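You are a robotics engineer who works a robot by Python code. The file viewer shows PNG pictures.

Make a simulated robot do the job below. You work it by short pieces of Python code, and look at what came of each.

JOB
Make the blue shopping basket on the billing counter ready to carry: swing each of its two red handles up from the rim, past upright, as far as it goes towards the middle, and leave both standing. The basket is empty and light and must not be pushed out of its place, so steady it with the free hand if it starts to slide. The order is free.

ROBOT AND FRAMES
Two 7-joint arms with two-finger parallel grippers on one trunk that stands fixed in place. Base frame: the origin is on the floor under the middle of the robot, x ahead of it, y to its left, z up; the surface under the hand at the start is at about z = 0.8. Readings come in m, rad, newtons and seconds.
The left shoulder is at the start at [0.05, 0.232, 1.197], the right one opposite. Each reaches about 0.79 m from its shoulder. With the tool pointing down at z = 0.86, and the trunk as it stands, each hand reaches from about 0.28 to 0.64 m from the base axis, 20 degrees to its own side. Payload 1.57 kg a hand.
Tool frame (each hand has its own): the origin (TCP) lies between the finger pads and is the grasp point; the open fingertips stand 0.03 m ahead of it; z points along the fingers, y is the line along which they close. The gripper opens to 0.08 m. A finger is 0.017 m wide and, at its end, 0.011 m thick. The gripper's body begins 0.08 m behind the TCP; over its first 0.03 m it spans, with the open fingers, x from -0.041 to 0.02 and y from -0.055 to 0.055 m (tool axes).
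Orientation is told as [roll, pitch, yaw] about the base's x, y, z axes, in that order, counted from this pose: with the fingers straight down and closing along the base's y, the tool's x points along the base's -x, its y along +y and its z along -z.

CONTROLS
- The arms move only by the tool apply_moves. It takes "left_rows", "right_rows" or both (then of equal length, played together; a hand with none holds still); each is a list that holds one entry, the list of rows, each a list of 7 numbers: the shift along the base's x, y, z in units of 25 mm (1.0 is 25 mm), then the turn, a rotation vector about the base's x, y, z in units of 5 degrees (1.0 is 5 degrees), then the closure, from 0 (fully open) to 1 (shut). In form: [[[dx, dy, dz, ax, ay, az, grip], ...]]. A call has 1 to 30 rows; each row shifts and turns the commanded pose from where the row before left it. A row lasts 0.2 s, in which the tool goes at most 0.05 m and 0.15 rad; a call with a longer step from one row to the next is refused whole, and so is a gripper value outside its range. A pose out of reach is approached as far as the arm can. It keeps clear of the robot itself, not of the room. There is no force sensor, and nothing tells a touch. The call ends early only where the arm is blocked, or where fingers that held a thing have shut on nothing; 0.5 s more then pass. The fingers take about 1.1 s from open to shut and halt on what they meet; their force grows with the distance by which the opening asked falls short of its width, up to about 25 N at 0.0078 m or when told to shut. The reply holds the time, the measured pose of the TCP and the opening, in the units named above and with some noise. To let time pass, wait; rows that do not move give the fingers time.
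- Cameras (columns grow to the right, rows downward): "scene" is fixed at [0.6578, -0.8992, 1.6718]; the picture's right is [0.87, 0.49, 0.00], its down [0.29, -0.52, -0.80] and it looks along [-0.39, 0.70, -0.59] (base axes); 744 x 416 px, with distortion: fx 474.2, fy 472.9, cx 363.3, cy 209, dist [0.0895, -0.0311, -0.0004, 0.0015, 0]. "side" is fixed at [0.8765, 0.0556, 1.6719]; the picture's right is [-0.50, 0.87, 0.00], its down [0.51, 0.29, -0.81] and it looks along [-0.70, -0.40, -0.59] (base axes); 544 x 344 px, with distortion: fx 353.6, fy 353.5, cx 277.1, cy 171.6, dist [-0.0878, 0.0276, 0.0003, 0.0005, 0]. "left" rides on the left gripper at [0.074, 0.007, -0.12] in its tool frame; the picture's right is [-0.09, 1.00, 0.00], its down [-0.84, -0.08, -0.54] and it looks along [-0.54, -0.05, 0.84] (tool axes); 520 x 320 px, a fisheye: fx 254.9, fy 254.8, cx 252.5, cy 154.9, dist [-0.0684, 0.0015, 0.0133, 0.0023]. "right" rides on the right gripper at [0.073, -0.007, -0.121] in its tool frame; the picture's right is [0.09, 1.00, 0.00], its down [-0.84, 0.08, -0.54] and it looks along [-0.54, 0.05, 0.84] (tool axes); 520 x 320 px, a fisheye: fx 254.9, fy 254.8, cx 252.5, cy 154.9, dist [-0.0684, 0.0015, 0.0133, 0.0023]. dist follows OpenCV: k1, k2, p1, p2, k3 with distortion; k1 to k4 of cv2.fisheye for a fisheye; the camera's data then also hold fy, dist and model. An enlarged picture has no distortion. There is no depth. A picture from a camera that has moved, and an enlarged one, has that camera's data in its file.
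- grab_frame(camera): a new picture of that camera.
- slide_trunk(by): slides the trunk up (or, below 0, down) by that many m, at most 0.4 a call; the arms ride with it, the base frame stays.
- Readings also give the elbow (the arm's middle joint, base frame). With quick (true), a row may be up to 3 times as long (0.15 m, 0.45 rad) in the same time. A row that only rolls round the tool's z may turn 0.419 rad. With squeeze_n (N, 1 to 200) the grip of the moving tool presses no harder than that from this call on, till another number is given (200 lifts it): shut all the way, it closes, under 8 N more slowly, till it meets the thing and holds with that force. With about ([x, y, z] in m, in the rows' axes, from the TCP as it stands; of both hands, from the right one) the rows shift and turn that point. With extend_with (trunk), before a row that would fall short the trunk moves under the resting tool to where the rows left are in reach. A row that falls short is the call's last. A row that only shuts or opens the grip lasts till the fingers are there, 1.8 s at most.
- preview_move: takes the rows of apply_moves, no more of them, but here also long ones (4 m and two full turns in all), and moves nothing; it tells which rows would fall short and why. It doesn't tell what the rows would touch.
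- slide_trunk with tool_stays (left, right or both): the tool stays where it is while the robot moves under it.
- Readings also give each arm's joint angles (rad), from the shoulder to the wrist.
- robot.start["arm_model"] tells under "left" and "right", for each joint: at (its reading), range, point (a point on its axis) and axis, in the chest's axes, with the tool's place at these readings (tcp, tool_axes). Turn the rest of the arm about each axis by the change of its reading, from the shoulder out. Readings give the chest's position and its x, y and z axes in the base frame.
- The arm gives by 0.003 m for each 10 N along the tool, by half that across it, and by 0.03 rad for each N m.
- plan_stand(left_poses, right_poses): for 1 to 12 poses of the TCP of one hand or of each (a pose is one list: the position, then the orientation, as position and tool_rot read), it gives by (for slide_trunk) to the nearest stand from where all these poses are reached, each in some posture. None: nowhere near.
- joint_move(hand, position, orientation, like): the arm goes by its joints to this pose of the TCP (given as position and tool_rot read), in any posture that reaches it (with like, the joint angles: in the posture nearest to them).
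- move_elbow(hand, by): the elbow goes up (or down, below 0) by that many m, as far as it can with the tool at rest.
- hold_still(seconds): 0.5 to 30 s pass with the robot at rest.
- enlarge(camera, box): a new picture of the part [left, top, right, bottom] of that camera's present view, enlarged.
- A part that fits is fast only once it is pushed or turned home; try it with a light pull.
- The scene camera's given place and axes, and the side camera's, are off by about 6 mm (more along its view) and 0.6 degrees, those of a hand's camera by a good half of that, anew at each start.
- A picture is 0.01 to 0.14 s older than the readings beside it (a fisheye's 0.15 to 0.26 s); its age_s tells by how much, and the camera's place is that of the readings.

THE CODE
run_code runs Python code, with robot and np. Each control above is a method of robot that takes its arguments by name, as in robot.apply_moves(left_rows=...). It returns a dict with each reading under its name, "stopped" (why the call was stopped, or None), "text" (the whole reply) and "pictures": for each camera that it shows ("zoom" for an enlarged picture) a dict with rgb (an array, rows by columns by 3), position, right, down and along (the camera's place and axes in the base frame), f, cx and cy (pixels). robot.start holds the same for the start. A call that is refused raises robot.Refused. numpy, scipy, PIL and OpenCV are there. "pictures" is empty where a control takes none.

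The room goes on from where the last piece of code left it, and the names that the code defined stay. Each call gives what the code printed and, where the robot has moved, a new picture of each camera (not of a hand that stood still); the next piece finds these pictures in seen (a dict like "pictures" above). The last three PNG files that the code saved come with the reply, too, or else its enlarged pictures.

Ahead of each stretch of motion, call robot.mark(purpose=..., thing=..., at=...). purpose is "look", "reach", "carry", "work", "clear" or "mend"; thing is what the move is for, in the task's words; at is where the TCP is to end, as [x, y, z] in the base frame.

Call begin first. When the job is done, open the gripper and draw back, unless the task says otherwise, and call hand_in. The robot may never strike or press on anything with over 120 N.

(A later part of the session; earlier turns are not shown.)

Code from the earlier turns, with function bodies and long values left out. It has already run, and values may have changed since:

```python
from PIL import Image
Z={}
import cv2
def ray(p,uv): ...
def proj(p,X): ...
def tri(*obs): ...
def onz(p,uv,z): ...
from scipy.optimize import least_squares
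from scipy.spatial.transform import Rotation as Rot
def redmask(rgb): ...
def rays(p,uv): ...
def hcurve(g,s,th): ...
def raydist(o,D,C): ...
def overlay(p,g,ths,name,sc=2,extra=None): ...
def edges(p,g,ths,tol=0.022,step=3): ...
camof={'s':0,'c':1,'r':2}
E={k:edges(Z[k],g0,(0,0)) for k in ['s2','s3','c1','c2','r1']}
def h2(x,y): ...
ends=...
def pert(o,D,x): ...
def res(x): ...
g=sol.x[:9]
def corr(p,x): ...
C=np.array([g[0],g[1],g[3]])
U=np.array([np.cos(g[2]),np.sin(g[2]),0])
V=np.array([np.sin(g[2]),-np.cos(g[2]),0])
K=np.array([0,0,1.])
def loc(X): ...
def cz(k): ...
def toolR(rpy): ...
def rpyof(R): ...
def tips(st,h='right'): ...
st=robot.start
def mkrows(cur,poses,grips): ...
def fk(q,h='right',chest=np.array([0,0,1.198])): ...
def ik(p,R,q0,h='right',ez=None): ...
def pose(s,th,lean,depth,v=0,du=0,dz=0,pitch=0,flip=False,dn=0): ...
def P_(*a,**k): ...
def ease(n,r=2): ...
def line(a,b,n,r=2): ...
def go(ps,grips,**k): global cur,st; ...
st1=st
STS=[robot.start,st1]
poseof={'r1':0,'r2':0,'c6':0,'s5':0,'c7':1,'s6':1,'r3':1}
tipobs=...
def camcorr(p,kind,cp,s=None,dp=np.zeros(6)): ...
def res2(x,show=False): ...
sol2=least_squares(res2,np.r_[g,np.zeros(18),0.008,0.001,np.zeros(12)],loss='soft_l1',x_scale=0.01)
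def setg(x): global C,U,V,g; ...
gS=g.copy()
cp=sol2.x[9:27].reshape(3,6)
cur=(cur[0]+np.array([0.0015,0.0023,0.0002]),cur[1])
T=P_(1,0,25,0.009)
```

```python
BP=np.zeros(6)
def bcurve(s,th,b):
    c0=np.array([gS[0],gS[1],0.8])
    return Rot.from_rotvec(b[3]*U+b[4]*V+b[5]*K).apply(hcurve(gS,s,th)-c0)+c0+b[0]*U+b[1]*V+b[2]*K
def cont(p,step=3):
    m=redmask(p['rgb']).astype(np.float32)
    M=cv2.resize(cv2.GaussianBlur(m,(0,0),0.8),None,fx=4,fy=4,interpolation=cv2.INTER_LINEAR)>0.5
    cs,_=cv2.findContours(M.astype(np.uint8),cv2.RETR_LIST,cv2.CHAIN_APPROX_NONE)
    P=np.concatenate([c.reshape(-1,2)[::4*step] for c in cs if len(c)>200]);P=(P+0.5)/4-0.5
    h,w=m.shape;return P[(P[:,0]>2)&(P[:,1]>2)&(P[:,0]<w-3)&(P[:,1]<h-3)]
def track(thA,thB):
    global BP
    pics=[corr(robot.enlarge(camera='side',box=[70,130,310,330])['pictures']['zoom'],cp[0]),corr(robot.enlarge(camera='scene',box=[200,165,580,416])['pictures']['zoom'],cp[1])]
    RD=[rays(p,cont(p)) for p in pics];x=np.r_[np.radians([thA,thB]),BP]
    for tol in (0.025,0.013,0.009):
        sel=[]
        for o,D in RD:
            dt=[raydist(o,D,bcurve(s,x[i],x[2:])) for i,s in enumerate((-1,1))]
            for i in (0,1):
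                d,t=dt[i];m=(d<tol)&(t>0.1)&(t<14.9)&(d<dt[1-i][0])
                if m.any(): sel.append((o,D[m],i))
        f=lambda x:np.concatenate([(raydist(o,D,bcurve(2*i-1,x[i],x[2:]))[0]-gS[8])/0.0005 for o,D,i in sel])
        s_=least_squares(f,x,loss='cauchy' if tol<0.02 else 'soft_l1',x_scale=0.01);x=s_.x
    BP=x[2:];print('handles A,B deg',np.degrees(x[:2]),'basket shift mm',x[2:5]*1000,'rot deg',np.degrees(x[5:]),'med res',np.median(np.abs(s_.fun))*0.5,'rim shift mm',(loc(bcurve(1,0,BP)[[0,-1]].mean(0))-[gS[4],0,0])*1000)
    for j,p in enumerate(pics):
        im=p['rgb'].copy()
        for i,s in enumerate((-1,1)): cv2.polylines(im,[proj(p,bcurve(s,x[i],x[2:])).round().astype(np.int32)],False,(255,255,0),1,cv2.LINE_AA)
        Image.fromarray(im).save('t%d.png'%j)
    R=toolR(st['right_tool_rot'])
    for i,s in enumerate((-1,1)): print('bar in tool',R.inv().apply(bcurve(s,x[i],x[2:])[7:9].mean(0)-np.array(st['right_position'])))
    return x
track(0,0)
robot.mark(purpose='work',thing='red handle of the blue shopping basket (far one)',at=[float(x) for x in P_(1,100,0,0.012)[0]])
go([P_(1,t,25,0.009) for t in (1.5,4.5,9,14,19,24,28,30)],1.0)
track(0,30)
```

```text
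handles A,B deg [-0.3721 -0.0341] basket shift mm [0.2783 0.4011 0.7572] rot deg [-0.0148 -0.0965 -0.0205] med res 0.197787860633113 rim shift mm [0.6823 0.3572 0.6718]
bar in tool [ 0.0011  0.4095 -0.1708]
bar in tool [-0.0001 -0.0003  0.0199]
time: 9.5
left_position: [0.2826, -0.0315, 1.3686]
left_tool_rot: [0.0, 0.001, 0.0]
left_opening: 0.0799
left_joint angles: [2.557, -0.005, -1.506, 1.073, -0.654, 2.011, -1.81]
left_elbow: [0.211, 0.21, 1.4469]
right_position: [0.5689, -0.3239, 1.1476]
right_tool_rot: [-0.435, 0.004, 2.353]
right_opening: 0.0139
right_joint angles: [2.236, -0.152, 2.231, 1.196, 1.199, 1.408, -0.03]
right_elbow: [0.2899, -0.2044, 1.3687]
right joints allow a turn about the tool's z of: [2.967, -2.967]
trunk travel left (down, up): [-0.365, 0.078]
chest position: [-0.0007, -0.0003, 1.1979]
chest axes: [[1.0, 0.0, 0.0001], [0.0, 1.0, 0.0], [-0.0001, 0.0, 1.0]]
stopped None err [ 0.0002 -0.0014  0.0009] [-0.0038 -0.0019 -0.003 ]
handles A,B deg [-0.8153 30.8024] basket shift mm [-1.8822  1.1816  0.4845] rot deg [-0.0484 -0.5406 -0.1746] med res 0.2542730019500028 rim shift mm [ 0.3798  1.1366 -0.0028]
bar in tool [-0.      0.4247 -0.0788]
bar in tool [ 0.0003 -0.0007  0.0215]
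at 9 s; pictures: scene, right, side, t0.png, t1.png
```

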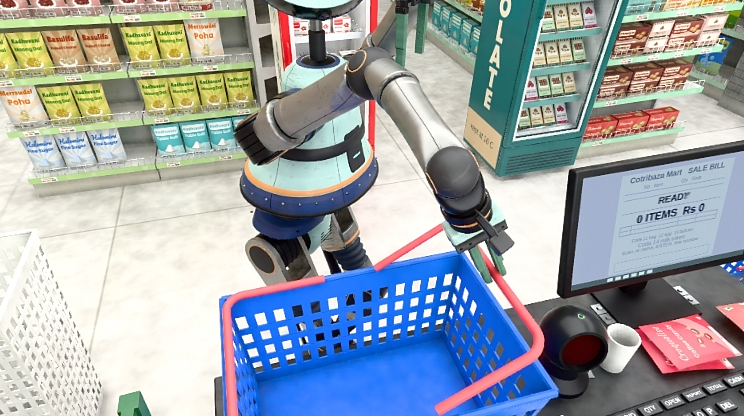

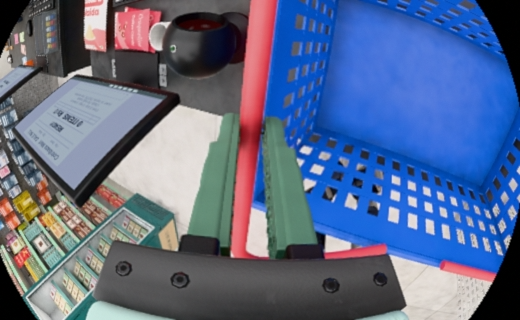

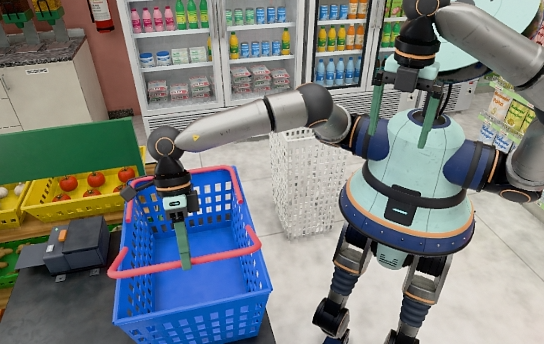

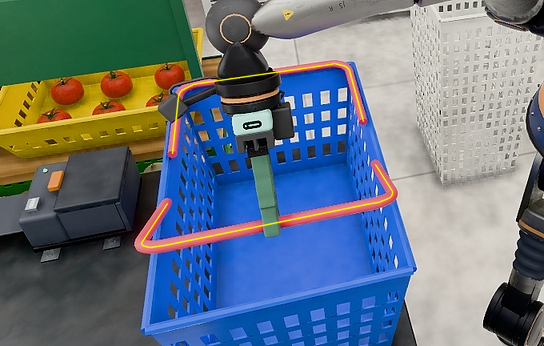

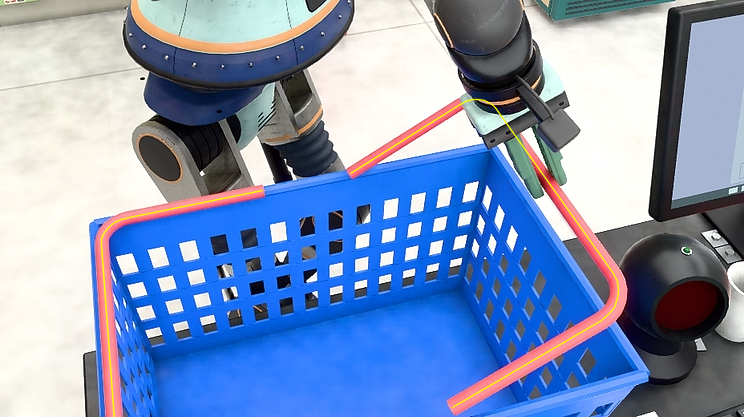

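```python
ths=30+70*ease(13,2)
go([P_(1,t,np.interp(t,[40,100],[25,0]),0.009) for t in ths],1.0)
track(0,100)
```

```text
time: 12.6
left_position: [0.2831, -0.0314, 1.3685]
left_tool_rot: [0.0, 0.001, 0.0]
left_opening: 0.0799
left_joint angles: [2.557, -0.003, -1.506, 1.075, -0.654, 2.009, -1.81]
left_elbow: [0.2115, 0.2106, 1.4449]
right_position: [0.445, -0.4467, 1.2337]
right_tool_rot: [0.0, 0.001, 2.354]
right_opening: 0.0139
right_joint angles: [2.342, -0.079, 1.95, 1.119, 0.763, 1.679, -0.147]
right_elbow: [0.2693, -0.2267, 1.3996]
right joints allow a turn about the tool's z of: [3.316, -3.142]
trunk travel left (down, up): [-0.365, 0.078]
chest position: [-0.0004, -0.0004, 1.1984]
chest axes: [[1.0, 0.0, -0.0003], [0.0, 1.0, 0.0001], [0.0003, -0.0001, 1.0]]
stopped None err [-0.0009 -0.0015 -0.0001] [-0.0007 -0.0007 -0.002 ]
handles A,B deg [ -0.2708 100.7699] basket shift mm [-0.4777  1.6079  0.9691] rot deg [-0.1258 -0.1588 -0.1659] med res 0.2777711780775479 rim shift mm [0.1876 1.2284 0.8278]
bar in tool [0.0003 0.2442 0.193 ]
bar in tool [ 0.0003 -0.0001  0.0204]
at 13 s; pictures: scene, right, side, t0.png, t1.png
```

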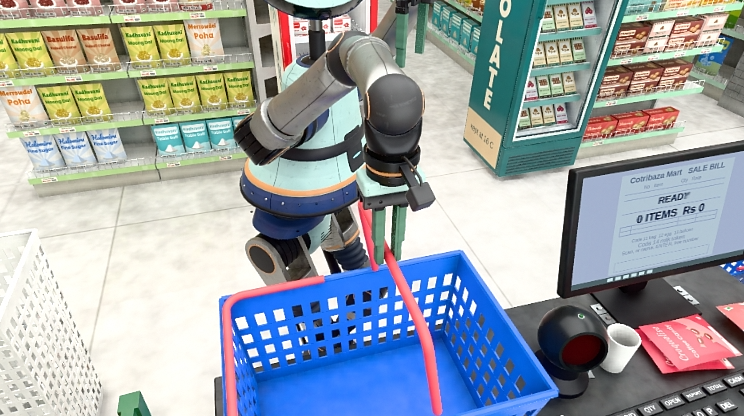

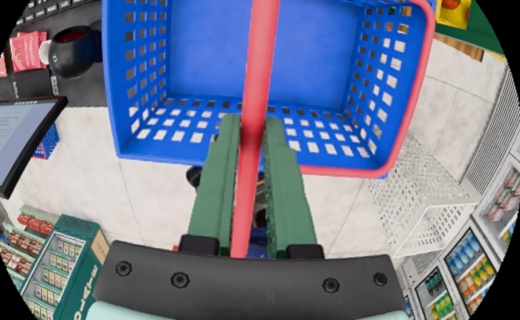

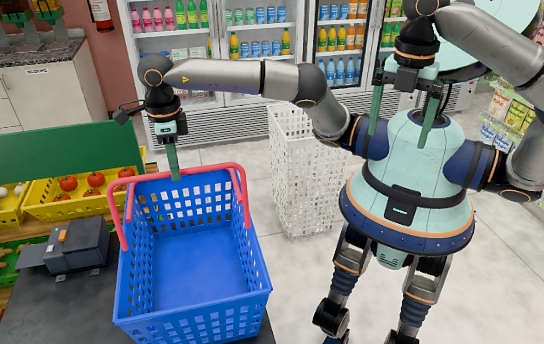

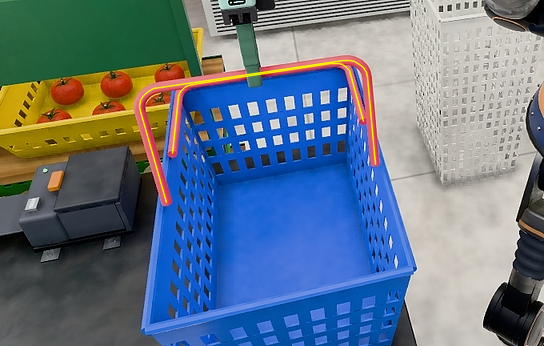

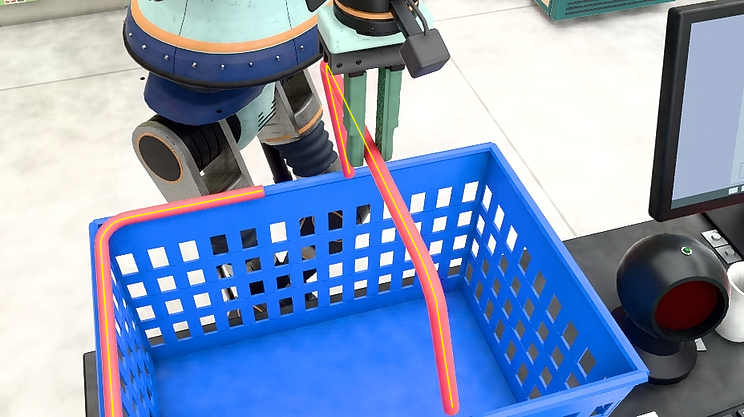

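```python
robot.mark(purpose='work',thing='red handle of the blue shopping basket (far one)',at=[float(x) for x in P_(1,104,0,0.009)[0]])
go([P_(1,t,0,0.009) for t in (101.5,103,104)],1.0)
x=track(0,104)
```

```text
time: 13.6
left_position: [0.2831, -0.0315, 1.3684]
left_tool_rot: [0.0, 0.001, 0.0]
left_opening: 0.0799
left_joint angles: [2.557, -0.003, -1.506, 1.075, -0.654, 2.009, -1.81]
left_elbow: [0.2115, 0.2106, 1.4449]
right_position: [0.4375, -0.4564, 1.2312]
right_tool_rot: [-0.002, 0.003, 2.354]
right_opening: 0.0139
right_joint angles: [2.351, -0.072, 1.939, 1.152, 0.756, 1.662, -0.18]
right_elbow: [0.2643, -0.2251, 1.3989]
right joints allow a turn about the tool's z of: [3.316, -3.142]
trunk travel left (down, up): [-0.365, 0.078]
chest position: [-0.0004, -0.0004, 1.1984]
chest axes: [[1.0, 0.0, -0.0003], [0.0, 1.0, 0.0002], [0.0003, -0.0002, 1.0]]
stopped None err [ 0.0001 -0.0027 -0.0001] [-0.0007 -0.0035 -0.002 ]
handles A,B deg [ -0.1409 104.7104] basket shift mm [0.0198 1.4958 0.931 ] rot deg [-0.0909 -0.0493 -0.1943] med res 0.29432326713716656 rim shift mm [0.2264 1.2866 0.8873]
bar in tool [-0.0017  0.2323  0.1901]
bar in tool [-0.0012 -0.0001  0.0206]
at 14 s; pictures: scene, right, side, t0.png, t1.png
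```

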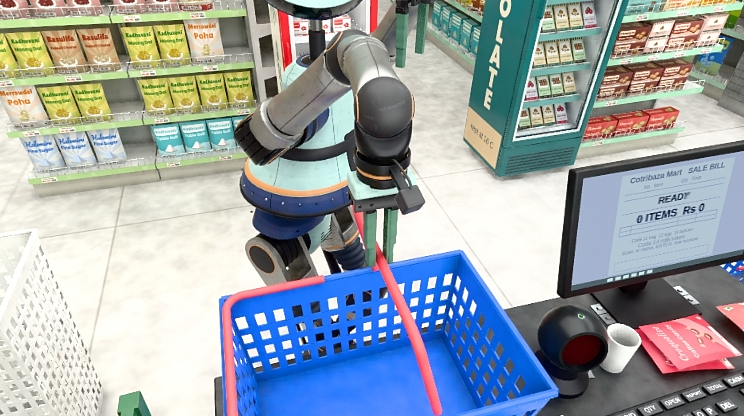

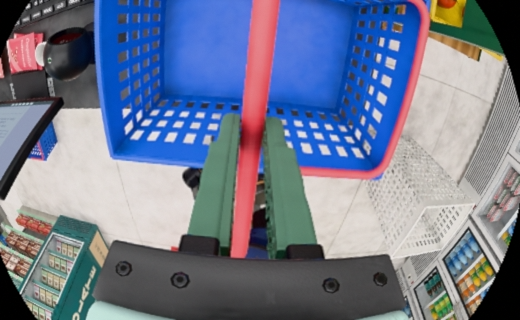

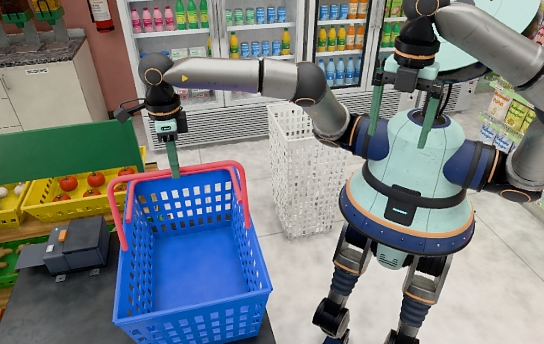

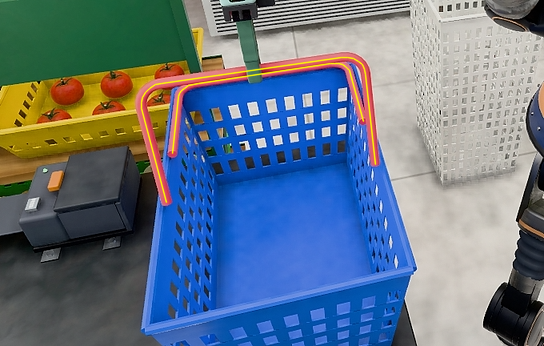

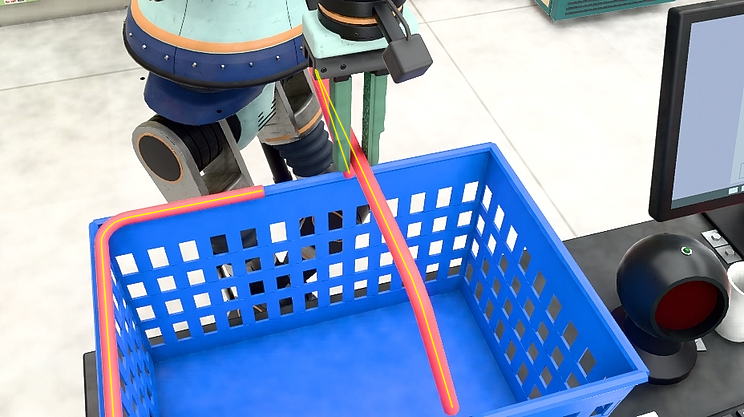

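```python
robot.mark(purpose='work',thing='red handle of the blue shopping basket (far one)',at=[float(x) for x in P_(1,106,0,0.009)[0]])
go([P_(1,t,0,0.009) for t in (105,106)],1.0)
x=track(0,106)
```

```text
time: 14.3
left_position: [0.2831, -0.0306, 1.3684]
left_tool_rot: [0.0, 0.001, 0.0]
left_opening: 0.0799
left_joint angles: [2.557, -0.003, -1.506, 1.077, -0.654, 2.009, -1.81]
left_elbow: [0.2115, 0.2106, 1.4449]
right_position: [0.4338, -0.4578, 1.2291]
right_tool_rot: [-0.002, 0.003, 2.356]
right_opening: 0.0139
right_joint angles: [2.354, -0.068, 1.936, 1.161, 0.754, 1.656, -0.194]
right_elbow: [0.264, -0.2325, 1.4004]
right joints allow a turn about the tool's z of: [3.316, -3.142]
trunk travel left (down, up): [-0.365, 0.078]
chest position: [-0.0005, 0.0002, 1.1985]
chest axes: [[1.0, 0.0, -0.0001], [0.0, 1.0, -0.0005], [0.0001, 0.0005, 1.0]]
stopped None err [ 0.0005  0.     -0.0006] [-0.0007 -0.0035 -0.    ]
handles A,B deg [ -0.1209 105.5863] basket shift mm [-1.3136  1.1391  0.8989] rot deg [-0.1125 -0.0633 -0.1285] med res 0.3109110769773265 rim shift mm [-1.0483  0.7818  0.8426]
bar in tool [-0.0007  0.23    0.1879]
bar in tool [-0.0001  0.0001  0.0192]
at 14 s; pictures: scene, right, side, t0.png, t1.png
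```

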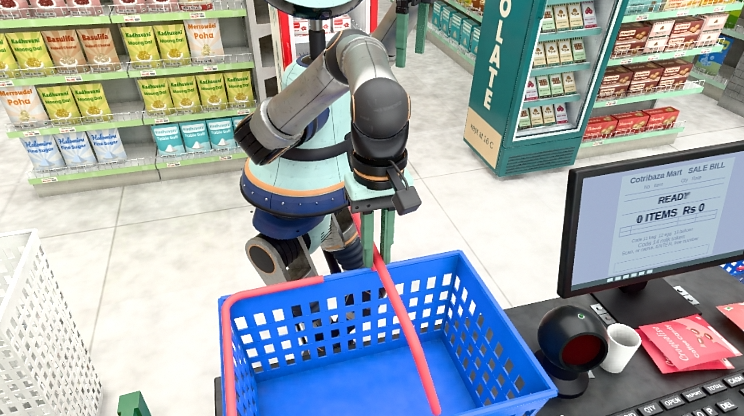

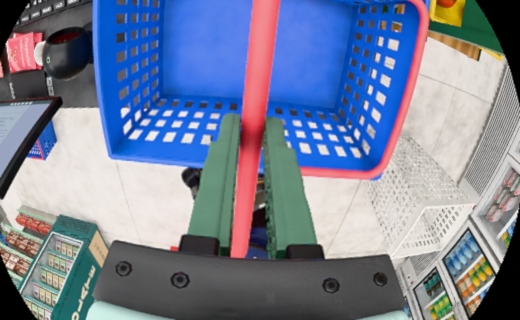

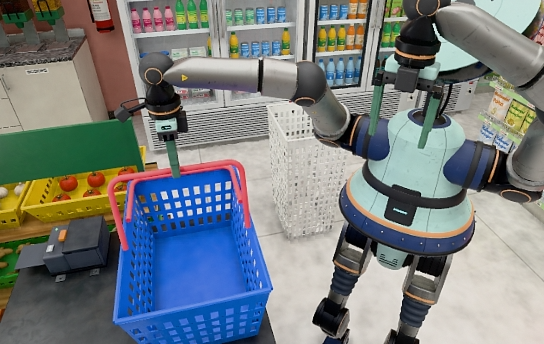

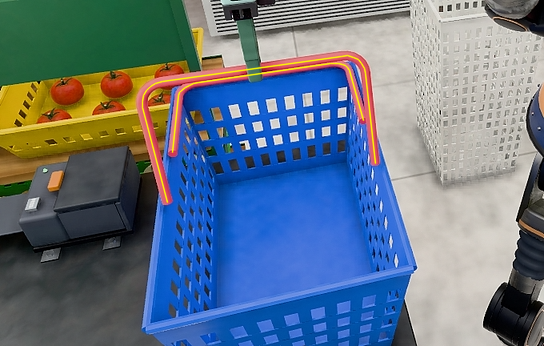

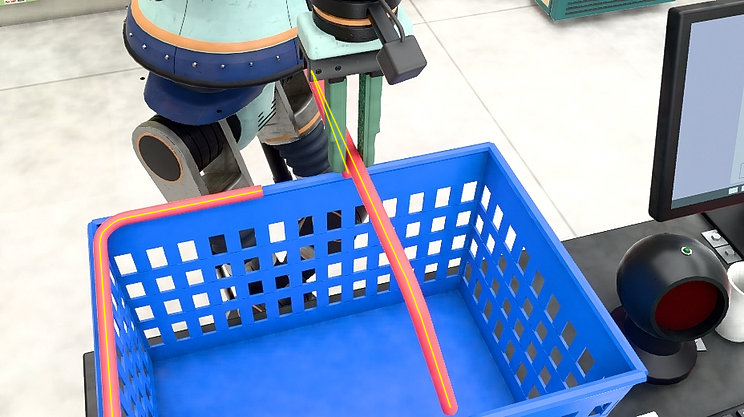

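```python
robot.mark(purpose='clear',thing='red handle of the blue shopping basket (far one)',at=[float(x) for x in P_(1,106,0,-0.025)[0]])
go([cur],0.55)
x=track(0,105)
```

```text
time: 15.1
left_position: [0.2835, -0.03, 1.3681]
left_tool_rot: [0.0, 0.001, 0.0]
left_opening: 0.0799
left_joint angles: [2.557, -0.003, -1.506, 1.075, -0.654, 2.009, -1.81]
left_elbow: [0.2115, 0.2106, 1.4449]
right_position: [0.433, -0.4586, 1.229]
right_tool_rot: [-0.002, 0.003, 2.356]
right_opening: 0.0359
right_joint angles: [2.354, -0.07, 1.936, 1.169, 0.752, 1.653, -0.197]
right_elbow: [0.2645, -0.2278, 1.4033]
right joints allow a turn about the tool's z of: [3.316, -3.142]
trunk travel left (down, up): [-0.365, 0.078]
chest position: [-0.0006, -0.0003, 1.1984]
chest axes: [[1.0, 0.0, 0.0], [0.0, 1.0, 0.0], [0.0, 0.0, 1.0]]
stopped None err [-0.0003 -0.0008 -0.0007] [-0.0007 -0.0035 -0.    ]
handles A,B deg [  0.0537 105.4128] basket shift mm [-1.4455  0.9796  0.7607] rot deg [-0.0554  0.0568 -0.1692] med res 0.2845034954284649 rim shift mm [-1.6831  0.8962  0.8106]
bar in tool [-0.0008  0.2295  0.1879]
bar in tool [ 0.0002 -0.0006  0.0191]
at 15 s; pictures: scene, right, side, t0.png, t1.png
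```

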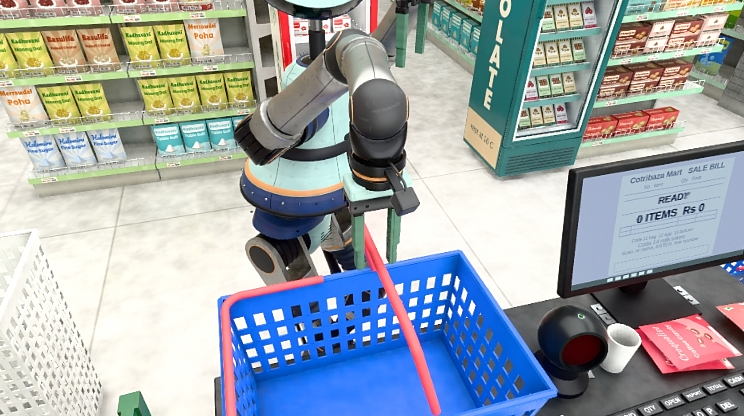

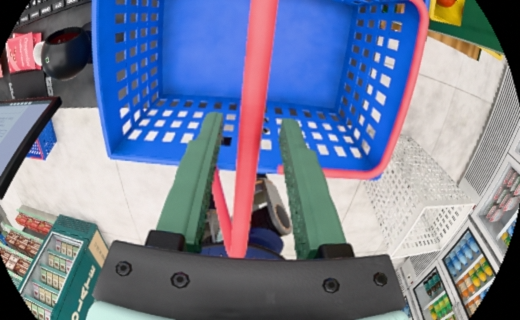

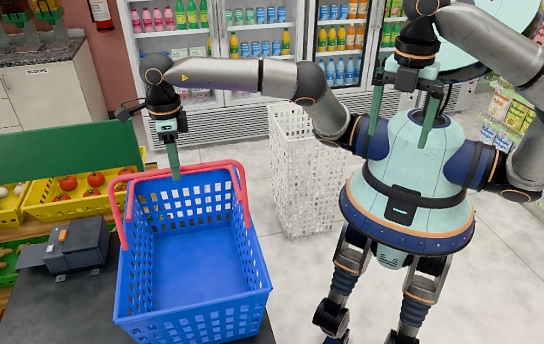

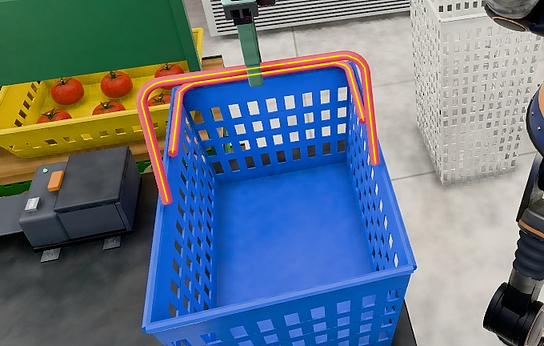

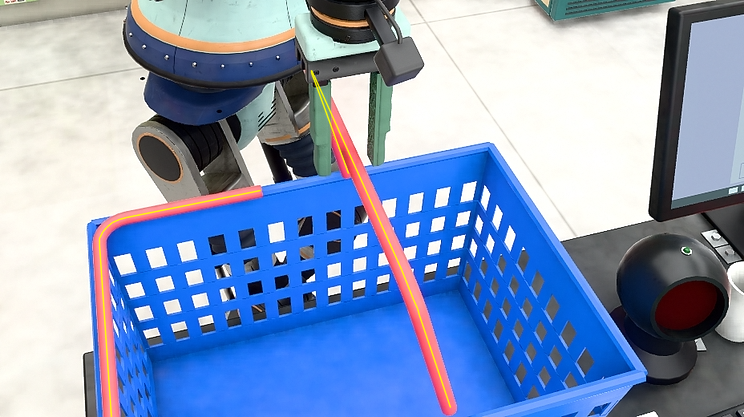

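```python
g2=gS.copy();g2[:2]+=(-0.0022*U+0.0005*V)[:2];g2[2]+=np.radians(-0.13);setg(g2)
HB=hcurve(g,1,np.radians(105.4));HB=np.concatenate([np.linspace(HB[i],HB[i+1],20) for i in range(15)])
def clear(P):
    L=np.concatenate([np.linspace(P[i],P[i+1],20) for i in range(1,6)])
    return np.linalg.norm(L[:,None]-HB[None],axis=2).min()
q=np.array(st['right_joint angles'])
for ez in (None,1.25,1.3,1.35,1.38,1.41,1.44):
    a,e,P=ik(*P_(-1,0,25,0.009),q,ez=ez);print(ez,a.round(2),round(e,3),P[3],loc(P[3]),clear(P))
from scipy.interpolate import CubicSpline
def tipp(p): return p[0]+p[1].apply([0,0,0.03])
pre=P_(-1,0,25,-0.02)
W=np.array([tipp(cur),tipp(cur)+K*0.015,tipp(cur)+K*0.029-U*0.005,C-U*0.04+K*0.195,C-U*0.11+K*0.16,C-U*0.18+K*0.085,tipp(pre)])
dd=np.r_[0,np.cumsum(np.linalg.norm(np.diff(W,axis=0),axis=1))];cs=CubicSpline(dd,W)
ss=np.r_[0.007,0.018,0.03,0.046,0.046+(dd[-1]-0.046)*np.cumsum([2.2,3,3.2,3.2,3.2,3.2,3,2.4,1.6,0.8])/25.8]
pathA=[]
for s_ in ss:
    R=P_(-1,0,np.interp(s_,[0.06,dd[-1]-0.01],[0,25]),0)[1];pathA.append((cs(s_)-R.apply([0,0,0.03]),R))
for p in pathA:
    q,e,P=ik(*p,q);print(loc(tipp(p)),P[3],round(clear(P),3))
print(robot.preview_move(right_rows=[mkrows(cur,pathA+[P_(-1,0,25,0.009)],0.55)]))
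```

```text
None [ 2.08  0.1   1.89  1.59  0.64  0.97 -0.54] 0.0 [ 0.307  -0.2811  1.3347] [ 0.0396 -0.2148  0.2947] 0.09759331238690037
1.25 [ 1.75  0.05  1.57  1.59  1.09  1.23 -0.79] 0.0 [ 0.3386 -0.2661  1.2501] [ 0.0725 -0.2032  0.2102] 0.04285423609907072
1.3 [ 1.94  0.07  1.76  1.59  0.85  1.07 -0.67] 0.0 [ 0.3243 -0.271   1.3001] [ 0.0589 -0.2098  0.2601] 0.0755269604240545
1.35 [ 2.15  0.13  1.96  1.59  0.53  0.93 -0.47] 0.0 [ 0.2969 -0.2878  1.35  ] [ 0.0276 -0.2172  0.31  ] 0.10716146411880739
1.38 [ 2.3   0.2   2.1   1.59  0.24  0.86 -0.27] 0.0 [ 0.2701 -0.3073  1.3798] [-0.0051 -0.2223  0.3398] 0.1247927808470488
1.41 [ 2.51  0.35  2.3   1.59 -0.22  0.86  0.07] 0.0 [ 0.222  -0.3461  1.4091] [-0.0666 -0.2287  0.3691] 0.1379970457822562
1.44 [ 2.64  0.47  2.42  1.59 -0.54  0.93  0.29] 0.01 [ 0.1854 -0.378   1.416 ] [-0.1151 -0.2319  0.3761] 0.1384011992773364
[ 0.0048 -0.0005  0.1663] [ 0.2636 -0.2322  1.4018] 0.182
[ 0.0038 -0.0005  0.1779] [ 0.2613 -0.2361  1.4041] 0.194
[-0.0007 -0.0005  0.1888] [ 0.2585 -0.2412  1.4068] 0.205
[-0.0137 -0.0003  0.196 ] [ 0.2546 -0.2476  1.4102] 0.213
[-0.0403  0.      0.1949] [ 0.2509 -0.2542  1.4132] 0.215
[-0.073   0.0002  0.1842] [ 0.2513 -0.2568  1.4125] 0.209
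[-0.102   0.      0.1663] [ 0.2551 -0.2568  1.4089] 0.198
[-0.1282 -0.0001  0.1441] [ 0.261  -0.2568  1.403 ] 0.184
[-0.1527 -0.0001  0.1192] [ 0.2685 -0.2579  1.3948] 0.17
[-0.175  -0.      0.0918] [ 0.2775 -0.2601  1.384 ] 0.158
[-0.1936  0.      0.0645] [ 0.287  -0.263   1.3712] 0.148
[-0.2065  0.      0.0416] [ 0.2952 -0.2655  1.359 ] 0.13
[-0.2141  0.      0.026 ] [ 0.3005 -0.2674  1.3501] 0.116
[-0.2176 -0.      0.0181] [ 0.3016 -0.2706  1.3475] 0.112
{'stopped': None, 'text': 'every row is in reach', 'every row is in reach': '', 'pictures': {}}
at 15 s; pictures: scene, side
```

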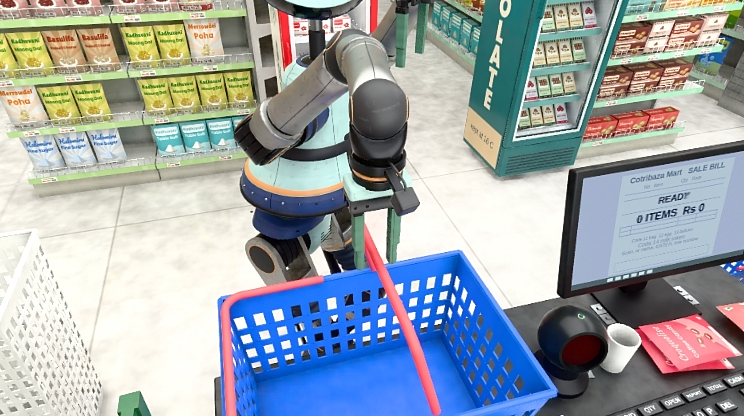

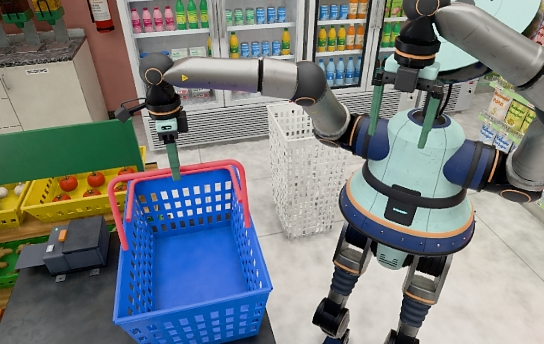

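```python
robot.mark(purpose='reach',thing='red handle of the blue shopping basket (near one)',at=[float(x) for x in P_(-1,0,25,0.009)[0]])
go(pathA,0.55)
print('clearance',clear(fk(st['right_joint angles'])[2]))
x=track(0,105)
Z['c9']=robot.enlarge(camera='scene',box=[190,330,320,410])['pictures']['zoom']
Z['r5']=robot.enlarge(camera='right',box=[180,60,330,210])['pictures']['zoom']
overlay(cz('c9'),g,(0,1.84),'c9o.png',sc=1,extra=tips(st))
overlay(camcorr(Z['r5'],'r',cp,st),g,(0,1.84),'r5o.png',sc=1,extra=tips(st))
```

```text
time: 18.4
left_position: [0.2834, -0.03, 1.368]
left_tool_rot: [0.0, 0.001, 0.0]
left_opening: 0.0799
left_joint angles: [2.559, -0.005, -1.506, 1.068, -0.654, 2.014, -1.812]
left_elbow: [0.2091, 0.2122, 1.4413]
right_position: [0.2842, -0.6063, 1.0861]
right_tool_rot: [0.438, 0.0, 2.354]
right_opening: 0.0359
right_joint angles: [2.133, 0.068, 1.874, 1.569, 0.585, 1.031, -0.51]
right_elbow: [0.301, -0.2691, 1.3451]
right joints allow a turn about the tool's z of: [3.84, -3.316]
trunk travel left (down, up): [-0.365, 0.078]
chest position: [-0.0005, -0.0009, 1.1954]
chest axes: [[1.0, 0.0, 0.0], [0.0, 1.0, -0.0001], [0.0, 0.0001, 1.0]]
stopped None err [-0.0011 -0.0005  0.0008] [-0.0012  0.0012  0.0002]
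clearance 0.11429793933303657
handles A,B deg [  0.5841 105.2083] basket shift mm [-0.6184  0.4613  0.4968] rot deg [ 0.0245  0.2623 -0.1089] med res 0.3133308614999405 rim shift mm [0.4813 0.0391 0.7256]
bar in tool [ 0.0006 -0.0014  0.0489]
bar in tool [ 0.0006 -0.1379 -0.2012]
at 18 s; pictures: scene, right, side, t1.png, c9o.png, r5o.png
```

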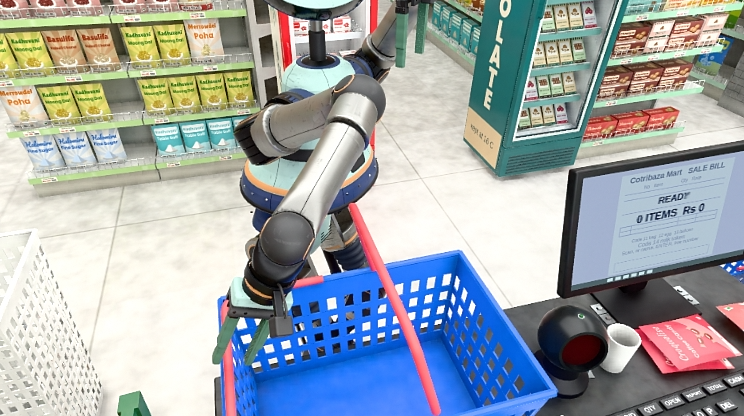

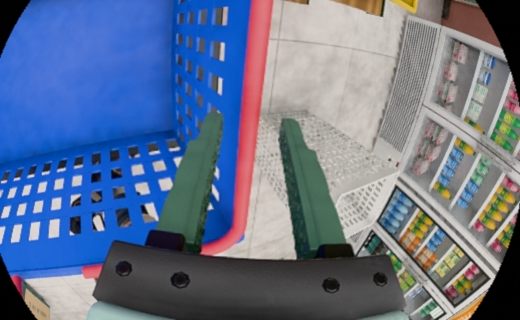

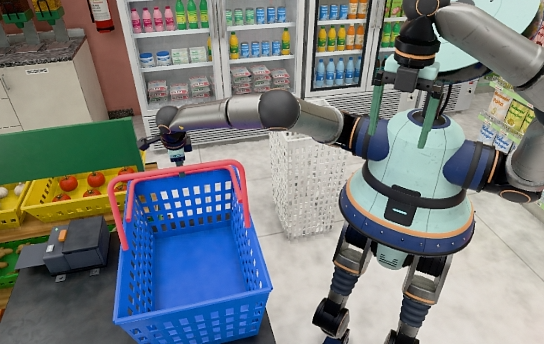

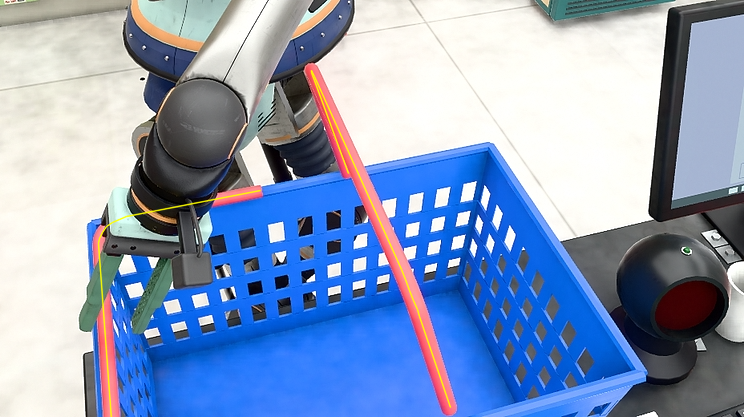

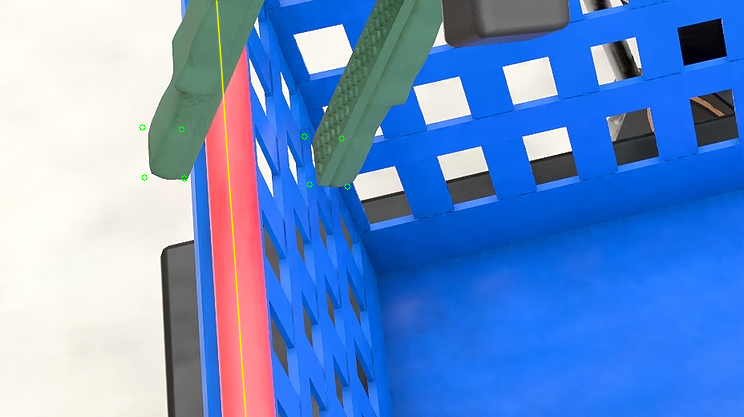

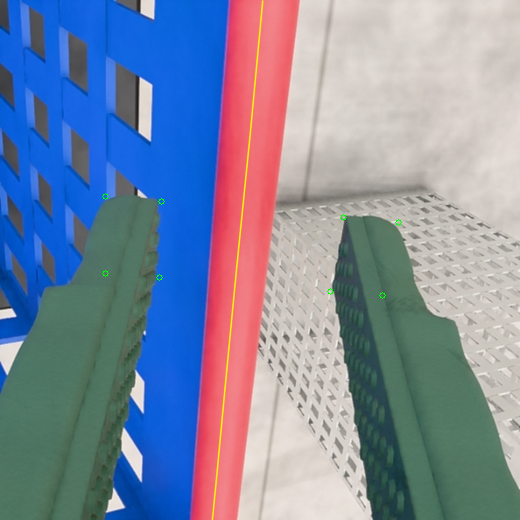

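```python
T=P_(-1,0,25,0.0095,dn=-0.0008)
go(line(cur,T,4,1)+[T,T],[0.55,0.6,0.6,0.6,0.68,1.0],squeeze_n=5)
x=track(0,105)
Z['c9']=robot.enlarge(camera='scene',box=[190,330,320,410])['pictures']['zoom']
Z['r5']=robot.enlarge(camera='right',box=[180,60,330,210])['pictures']['zoom']
overlay(cz('c9'),g,(0,1.84),'c9o.png',sc=1,extra=tips(st))
overlay(camcorr(Z['r5'],'r',cp,st),g,(0,1.84),'r5o.png',sc=1,extra=tips(st))
```

```text
time: 21.4
left_position: [0.2835, -0.0301, 1.368]
left_tool_rot: [0.0, 0.001, 0.0]
left_opening: 0.0799
left_joint angles: [2.559, -0.005, -1.506, 1.068, -0.654, 2.014, -1.812]
left_elbow: [0.2091, 0.2122, 1.4413]
right_position: [0.2766, -0.6155, 1.0579]
right_tool_rot: [0.437, -0.002, 2.352]
right_opening: 0.0134
right_joint angles: [2.098, 0.108, 1.906, 1.587, 0.614, 0.962, -0.527]
right_elbow: [0.3071, -0.2835, 1.3363]
right joints allow a turn about the tool's z of: [3.84, -3.491]
trunk travel left (down, up): [-0.365, 0.078]
chest position: [-0.0005, -0.001, 1.1954]
chest axes: [[1.0, 0.0, 0.0], [0.0, 1.0, 0.0001], [0.0, -0.0001, 1.0]]
stopped None err [-0.0004 -0.0014 -0.0003] [ 0.0009  0.0019 -0.0018]
handles A,B deg [  0.5279 105.1601] basket shift mm [-1.2143  0.1372  0.4575] rot deg [ 0.0593  0.2382 -0.1182] med res 0.3324003841467041 rim shift mm [-0.0138 -0.1307  0.6654]
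bar in tool [-0.0008  0.0002  0.0187]
bar in tool [-0.0014 -0.1367 -0.2315]
at 21 s; pictures: scene, right, side, t1.png, c9o.png, r5o.png
```

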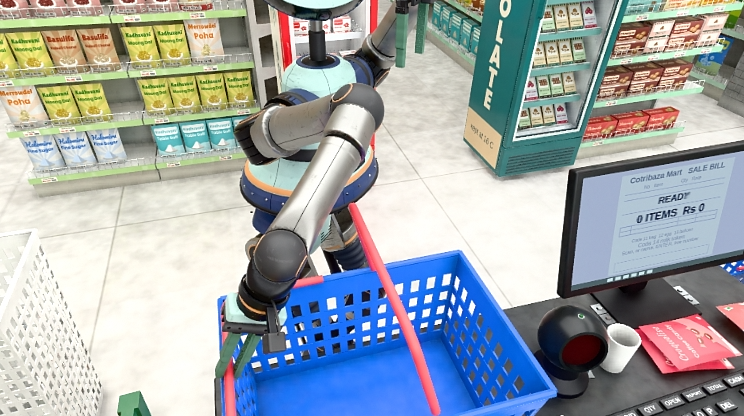

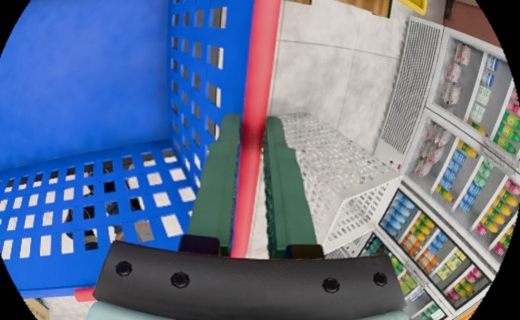

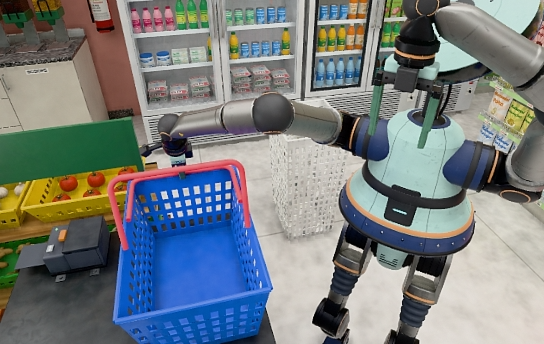

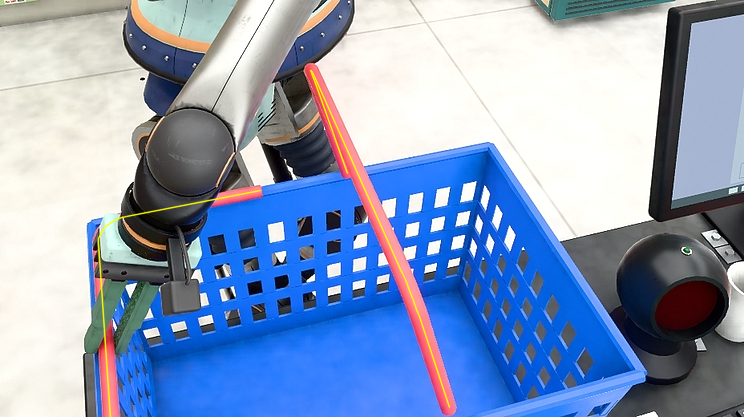

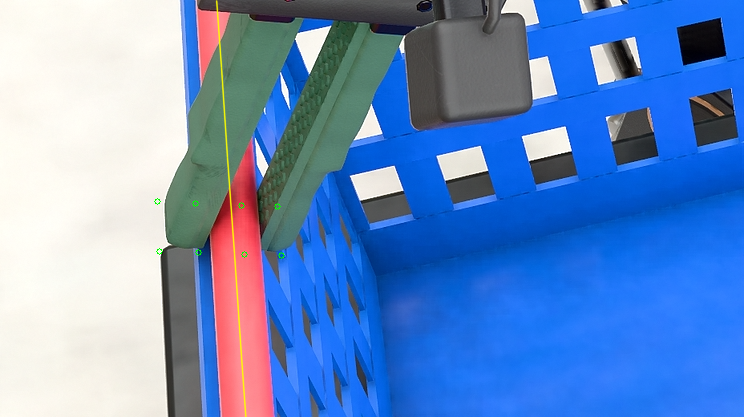

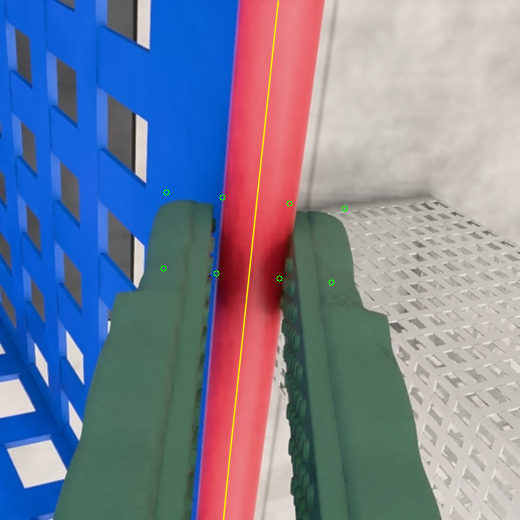

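```python
def PA(t): return P_(-1,t,np.interp(t,[32,96],[25,-25]),np.interp(t,[0,60,96],[0.0095,0.009,0.007]),dn=-0.0008)
seg1=[PA(t) for t in (1.5,4.5,9,14,19,24,28,30)]
seg2=[PA(t) for t in 30+66*ease(13,2)]
endp=[P_(-1,96,-25,0.005,dn=-0.023),P_(-1,105,-25,0.006,dn=-0.023),P_(-1,105,-25,-0.06,dn=-0.02)]
t=robot.preview_move(right_rows=[mkrows(cur,seg1+seg2+endp,1.0)])['text'];print(t)
if 'every row' in t:
    robot.mark(purpose='work',thing='red handle of the blue shopping basket (near one)',at=[float(x) for x in seg2[-1][0]])
    go(seg1,1.0)
    x=track(30,105)
    bt=toolR(st['right_tool_rot']).inv().apply(bcurve(-1,x[0],x[2:])[7:9].mean(0)-np.array(st['right_position']))
    if np.abs(x[2:5]).max()<0.005 and abs(np.degrees(x[0])-30)<3 and bt[2]<0.024 and st['right_opening']>0.012:
        go(seg2,1.0)
        x=track(96,105)
```

```text
every row is in reach
time: 23.4
left_position: [0.2835, -0.0299, 1.368]
left_tool_rot: [0.0, 0.001, 0.0]
left_opening: 0.0799
left_joint angles: [2.559, -0.007, -1.506, 1.068, -0.654, 2.014, -1.812]
left_elbow: [0.2091, 0.2122, 1.4413]
right_position: [0.2944, -0.5986, 1.1473]
right_tool_rot: [0.438, -0.001, 2.353]
right_opening: 0.0138
right_joint angles: [2.196, 0.03, 1.787, 1.478, 0.536, 1.204, -0.506]
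right_elbow: [0.2903, -0.2591, 1.3656]
right joints allow a turn about the tool's z of: [3.84, -3.316]
trunk travel left (down, up): [-0.365, 0.078]
chest position: [-0.0004, -0.0008, 1.1954]
chest axes: [[1.0, 0.0, -0.0001], [0.0, 1.0, -0.0001], [0.0001, 0.0001, 1.0]]
stopped None err [ 0.0007 -0.0012  0.0011] [-0.0005  0.0019 -0.0008]
handles A,B deg [ 31.6735 104.5609] basket shift mm [-1.3294 -0.2703  0.1387] rot deg [ 0.1612  0.645  -0.0865] med res 0.31134476263866734 rim shift mm [-1.8357 -0.1396  0.6914]
bar in tool [-0.001   0.0011  0.0197]
bar in tool [-0.0012 -0.1509 -0.1399]
time: 26.5
left_position: [0.2836, -0.0299, 1.368]
left_tool_rot: [0.0, 0.001, 0.0]
left_opening: 0.0799
left_joint angles: [2.557, -0.005, -1.506, 1.07, -0.654, 2.012, -1.812]
left_elbow: [0.2091, 0.2122, 1.4413]
right_position: [0.4011, -0.4917, 1.2355]
right_tool_rot: [-0.436, -0.006, 2.355]
right_opening: 0.0138
right_joint angles: [2.553, 0.157, 1.974, 1.271, 0.883, 1.655, -0.372]
right_elbow: [0.2189, -0.295, 1.4324]
right joints allow a turn about the tool's z of: [3.491, -2.967]
trunk travel left (down, up): [-0.365, 0.078]
chest position: [-0.0004, -0.0008, 1.1956]
chest axes: [[1.0, 0.0, -0.0001], [0.0, 1.0, -0.0001], [0.0001, 0.0001, 1.0]]
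stopped None err [-0.0003 -0.0014 -0.0002] [0.004  0.0045 0.0012]
handles A,B deg [ 95.7552 105.3681] basket shift mm [-1.2687 -0.0746  0.741 ] rot deg [ 0.0837  0.0305 -0.1302] med res 0.29719413053855975 rim shift mm [ 0.8021 -0.2291  0.7677]
bar in tool [-0.0006 -0.0007  0.0226]
bar in tool [-0.0006 -0.0319  0.043 ]
at 26 s; pictures: scene, right, side, t0.png, t1.png
```

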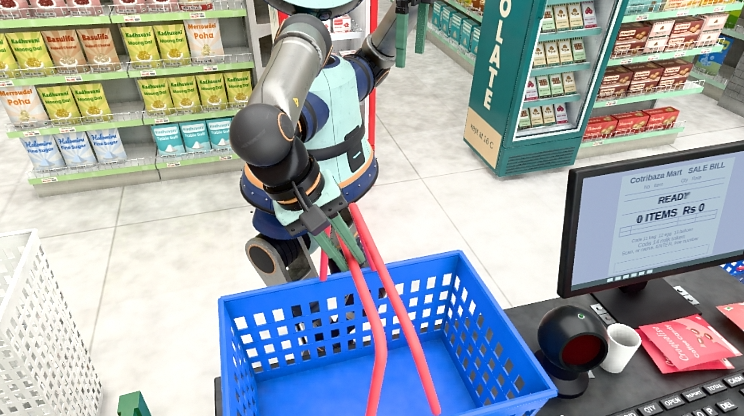

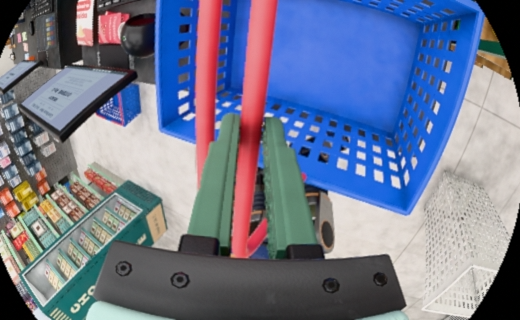

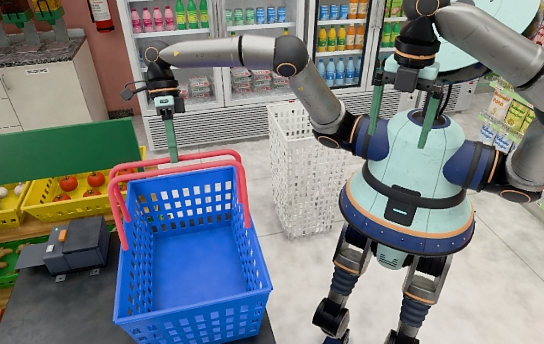

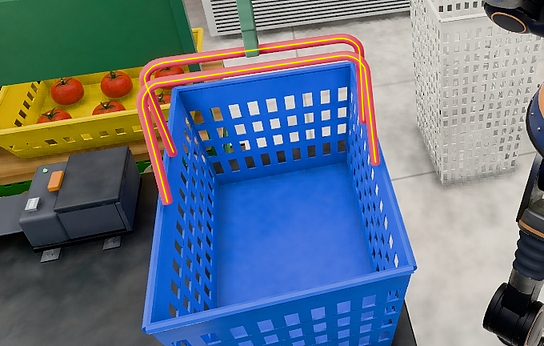

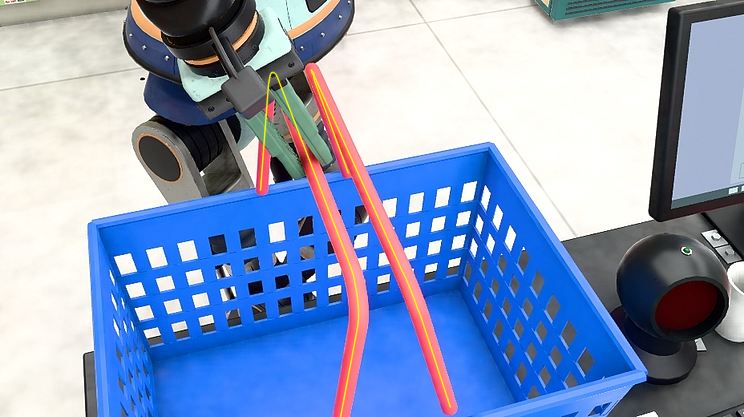

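```python
robot.mark(purpose='work',thing='red handle of the blue shopping basket (near one)',at=[float(x) for x in P_(-1,104,-25,0.007,dn=-0.022)[0]])
go([cur],0.3)
x=track(99,105)
```

```text
time: 27.4
left_position: [0.2835, -0.03, 1.368]
left_tool_rot: [0.0, 0.001, 0.0]
left_opening: 0.0799
left_joint angles: [2.557, -0.005, -1.506, 1.07, -0.654, 2.012, -1.812]
left_elbow: [0.2102, 0.2122, 1.4416]
right_position: [0.4012, -0.4917, 1.2355]
right_tool_rot: [-0.436, -0.006, 2.355]
right_opening: 0.0562
right_joint angles: [2.553, 0.157, 1.974, 1.271, 0.883, 1.655, -0.372]
right_elbow: [0.2161, -0.297, 1.4287]
right joints allow a turn about the tool's z of: [3.491, -2.967]
trunk travel left (down, up): [-0.365, 0.078]
chest position: [-0.0005, -0.0009, 1.1957]
chest axes: [[1.0, 0.0, 0.0], [0.0, 1.0, 0.0], [0.0, 0.0, 1.0]]
stopped None err [-0.0002 -0.0014 -0.0002] [0.004  0.0045 0.0012]
handles A,B deg [ 95.6983 105.4567] basket shift mm [-0.7815 -0.2989  0.8416] rot deg [ 0.1389  0.0441 -0.2096] med res 0.32095399383487083 rim shift mm [ 1.2316 -0.1525  0.8797]
bar in tool [-0.0006 -0.0008  0.0225]
bar in tool [-0.0005 -0.0319  0.043 ]
at 27 s; pictures: scene, right, side, t0.png, t1.png
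```

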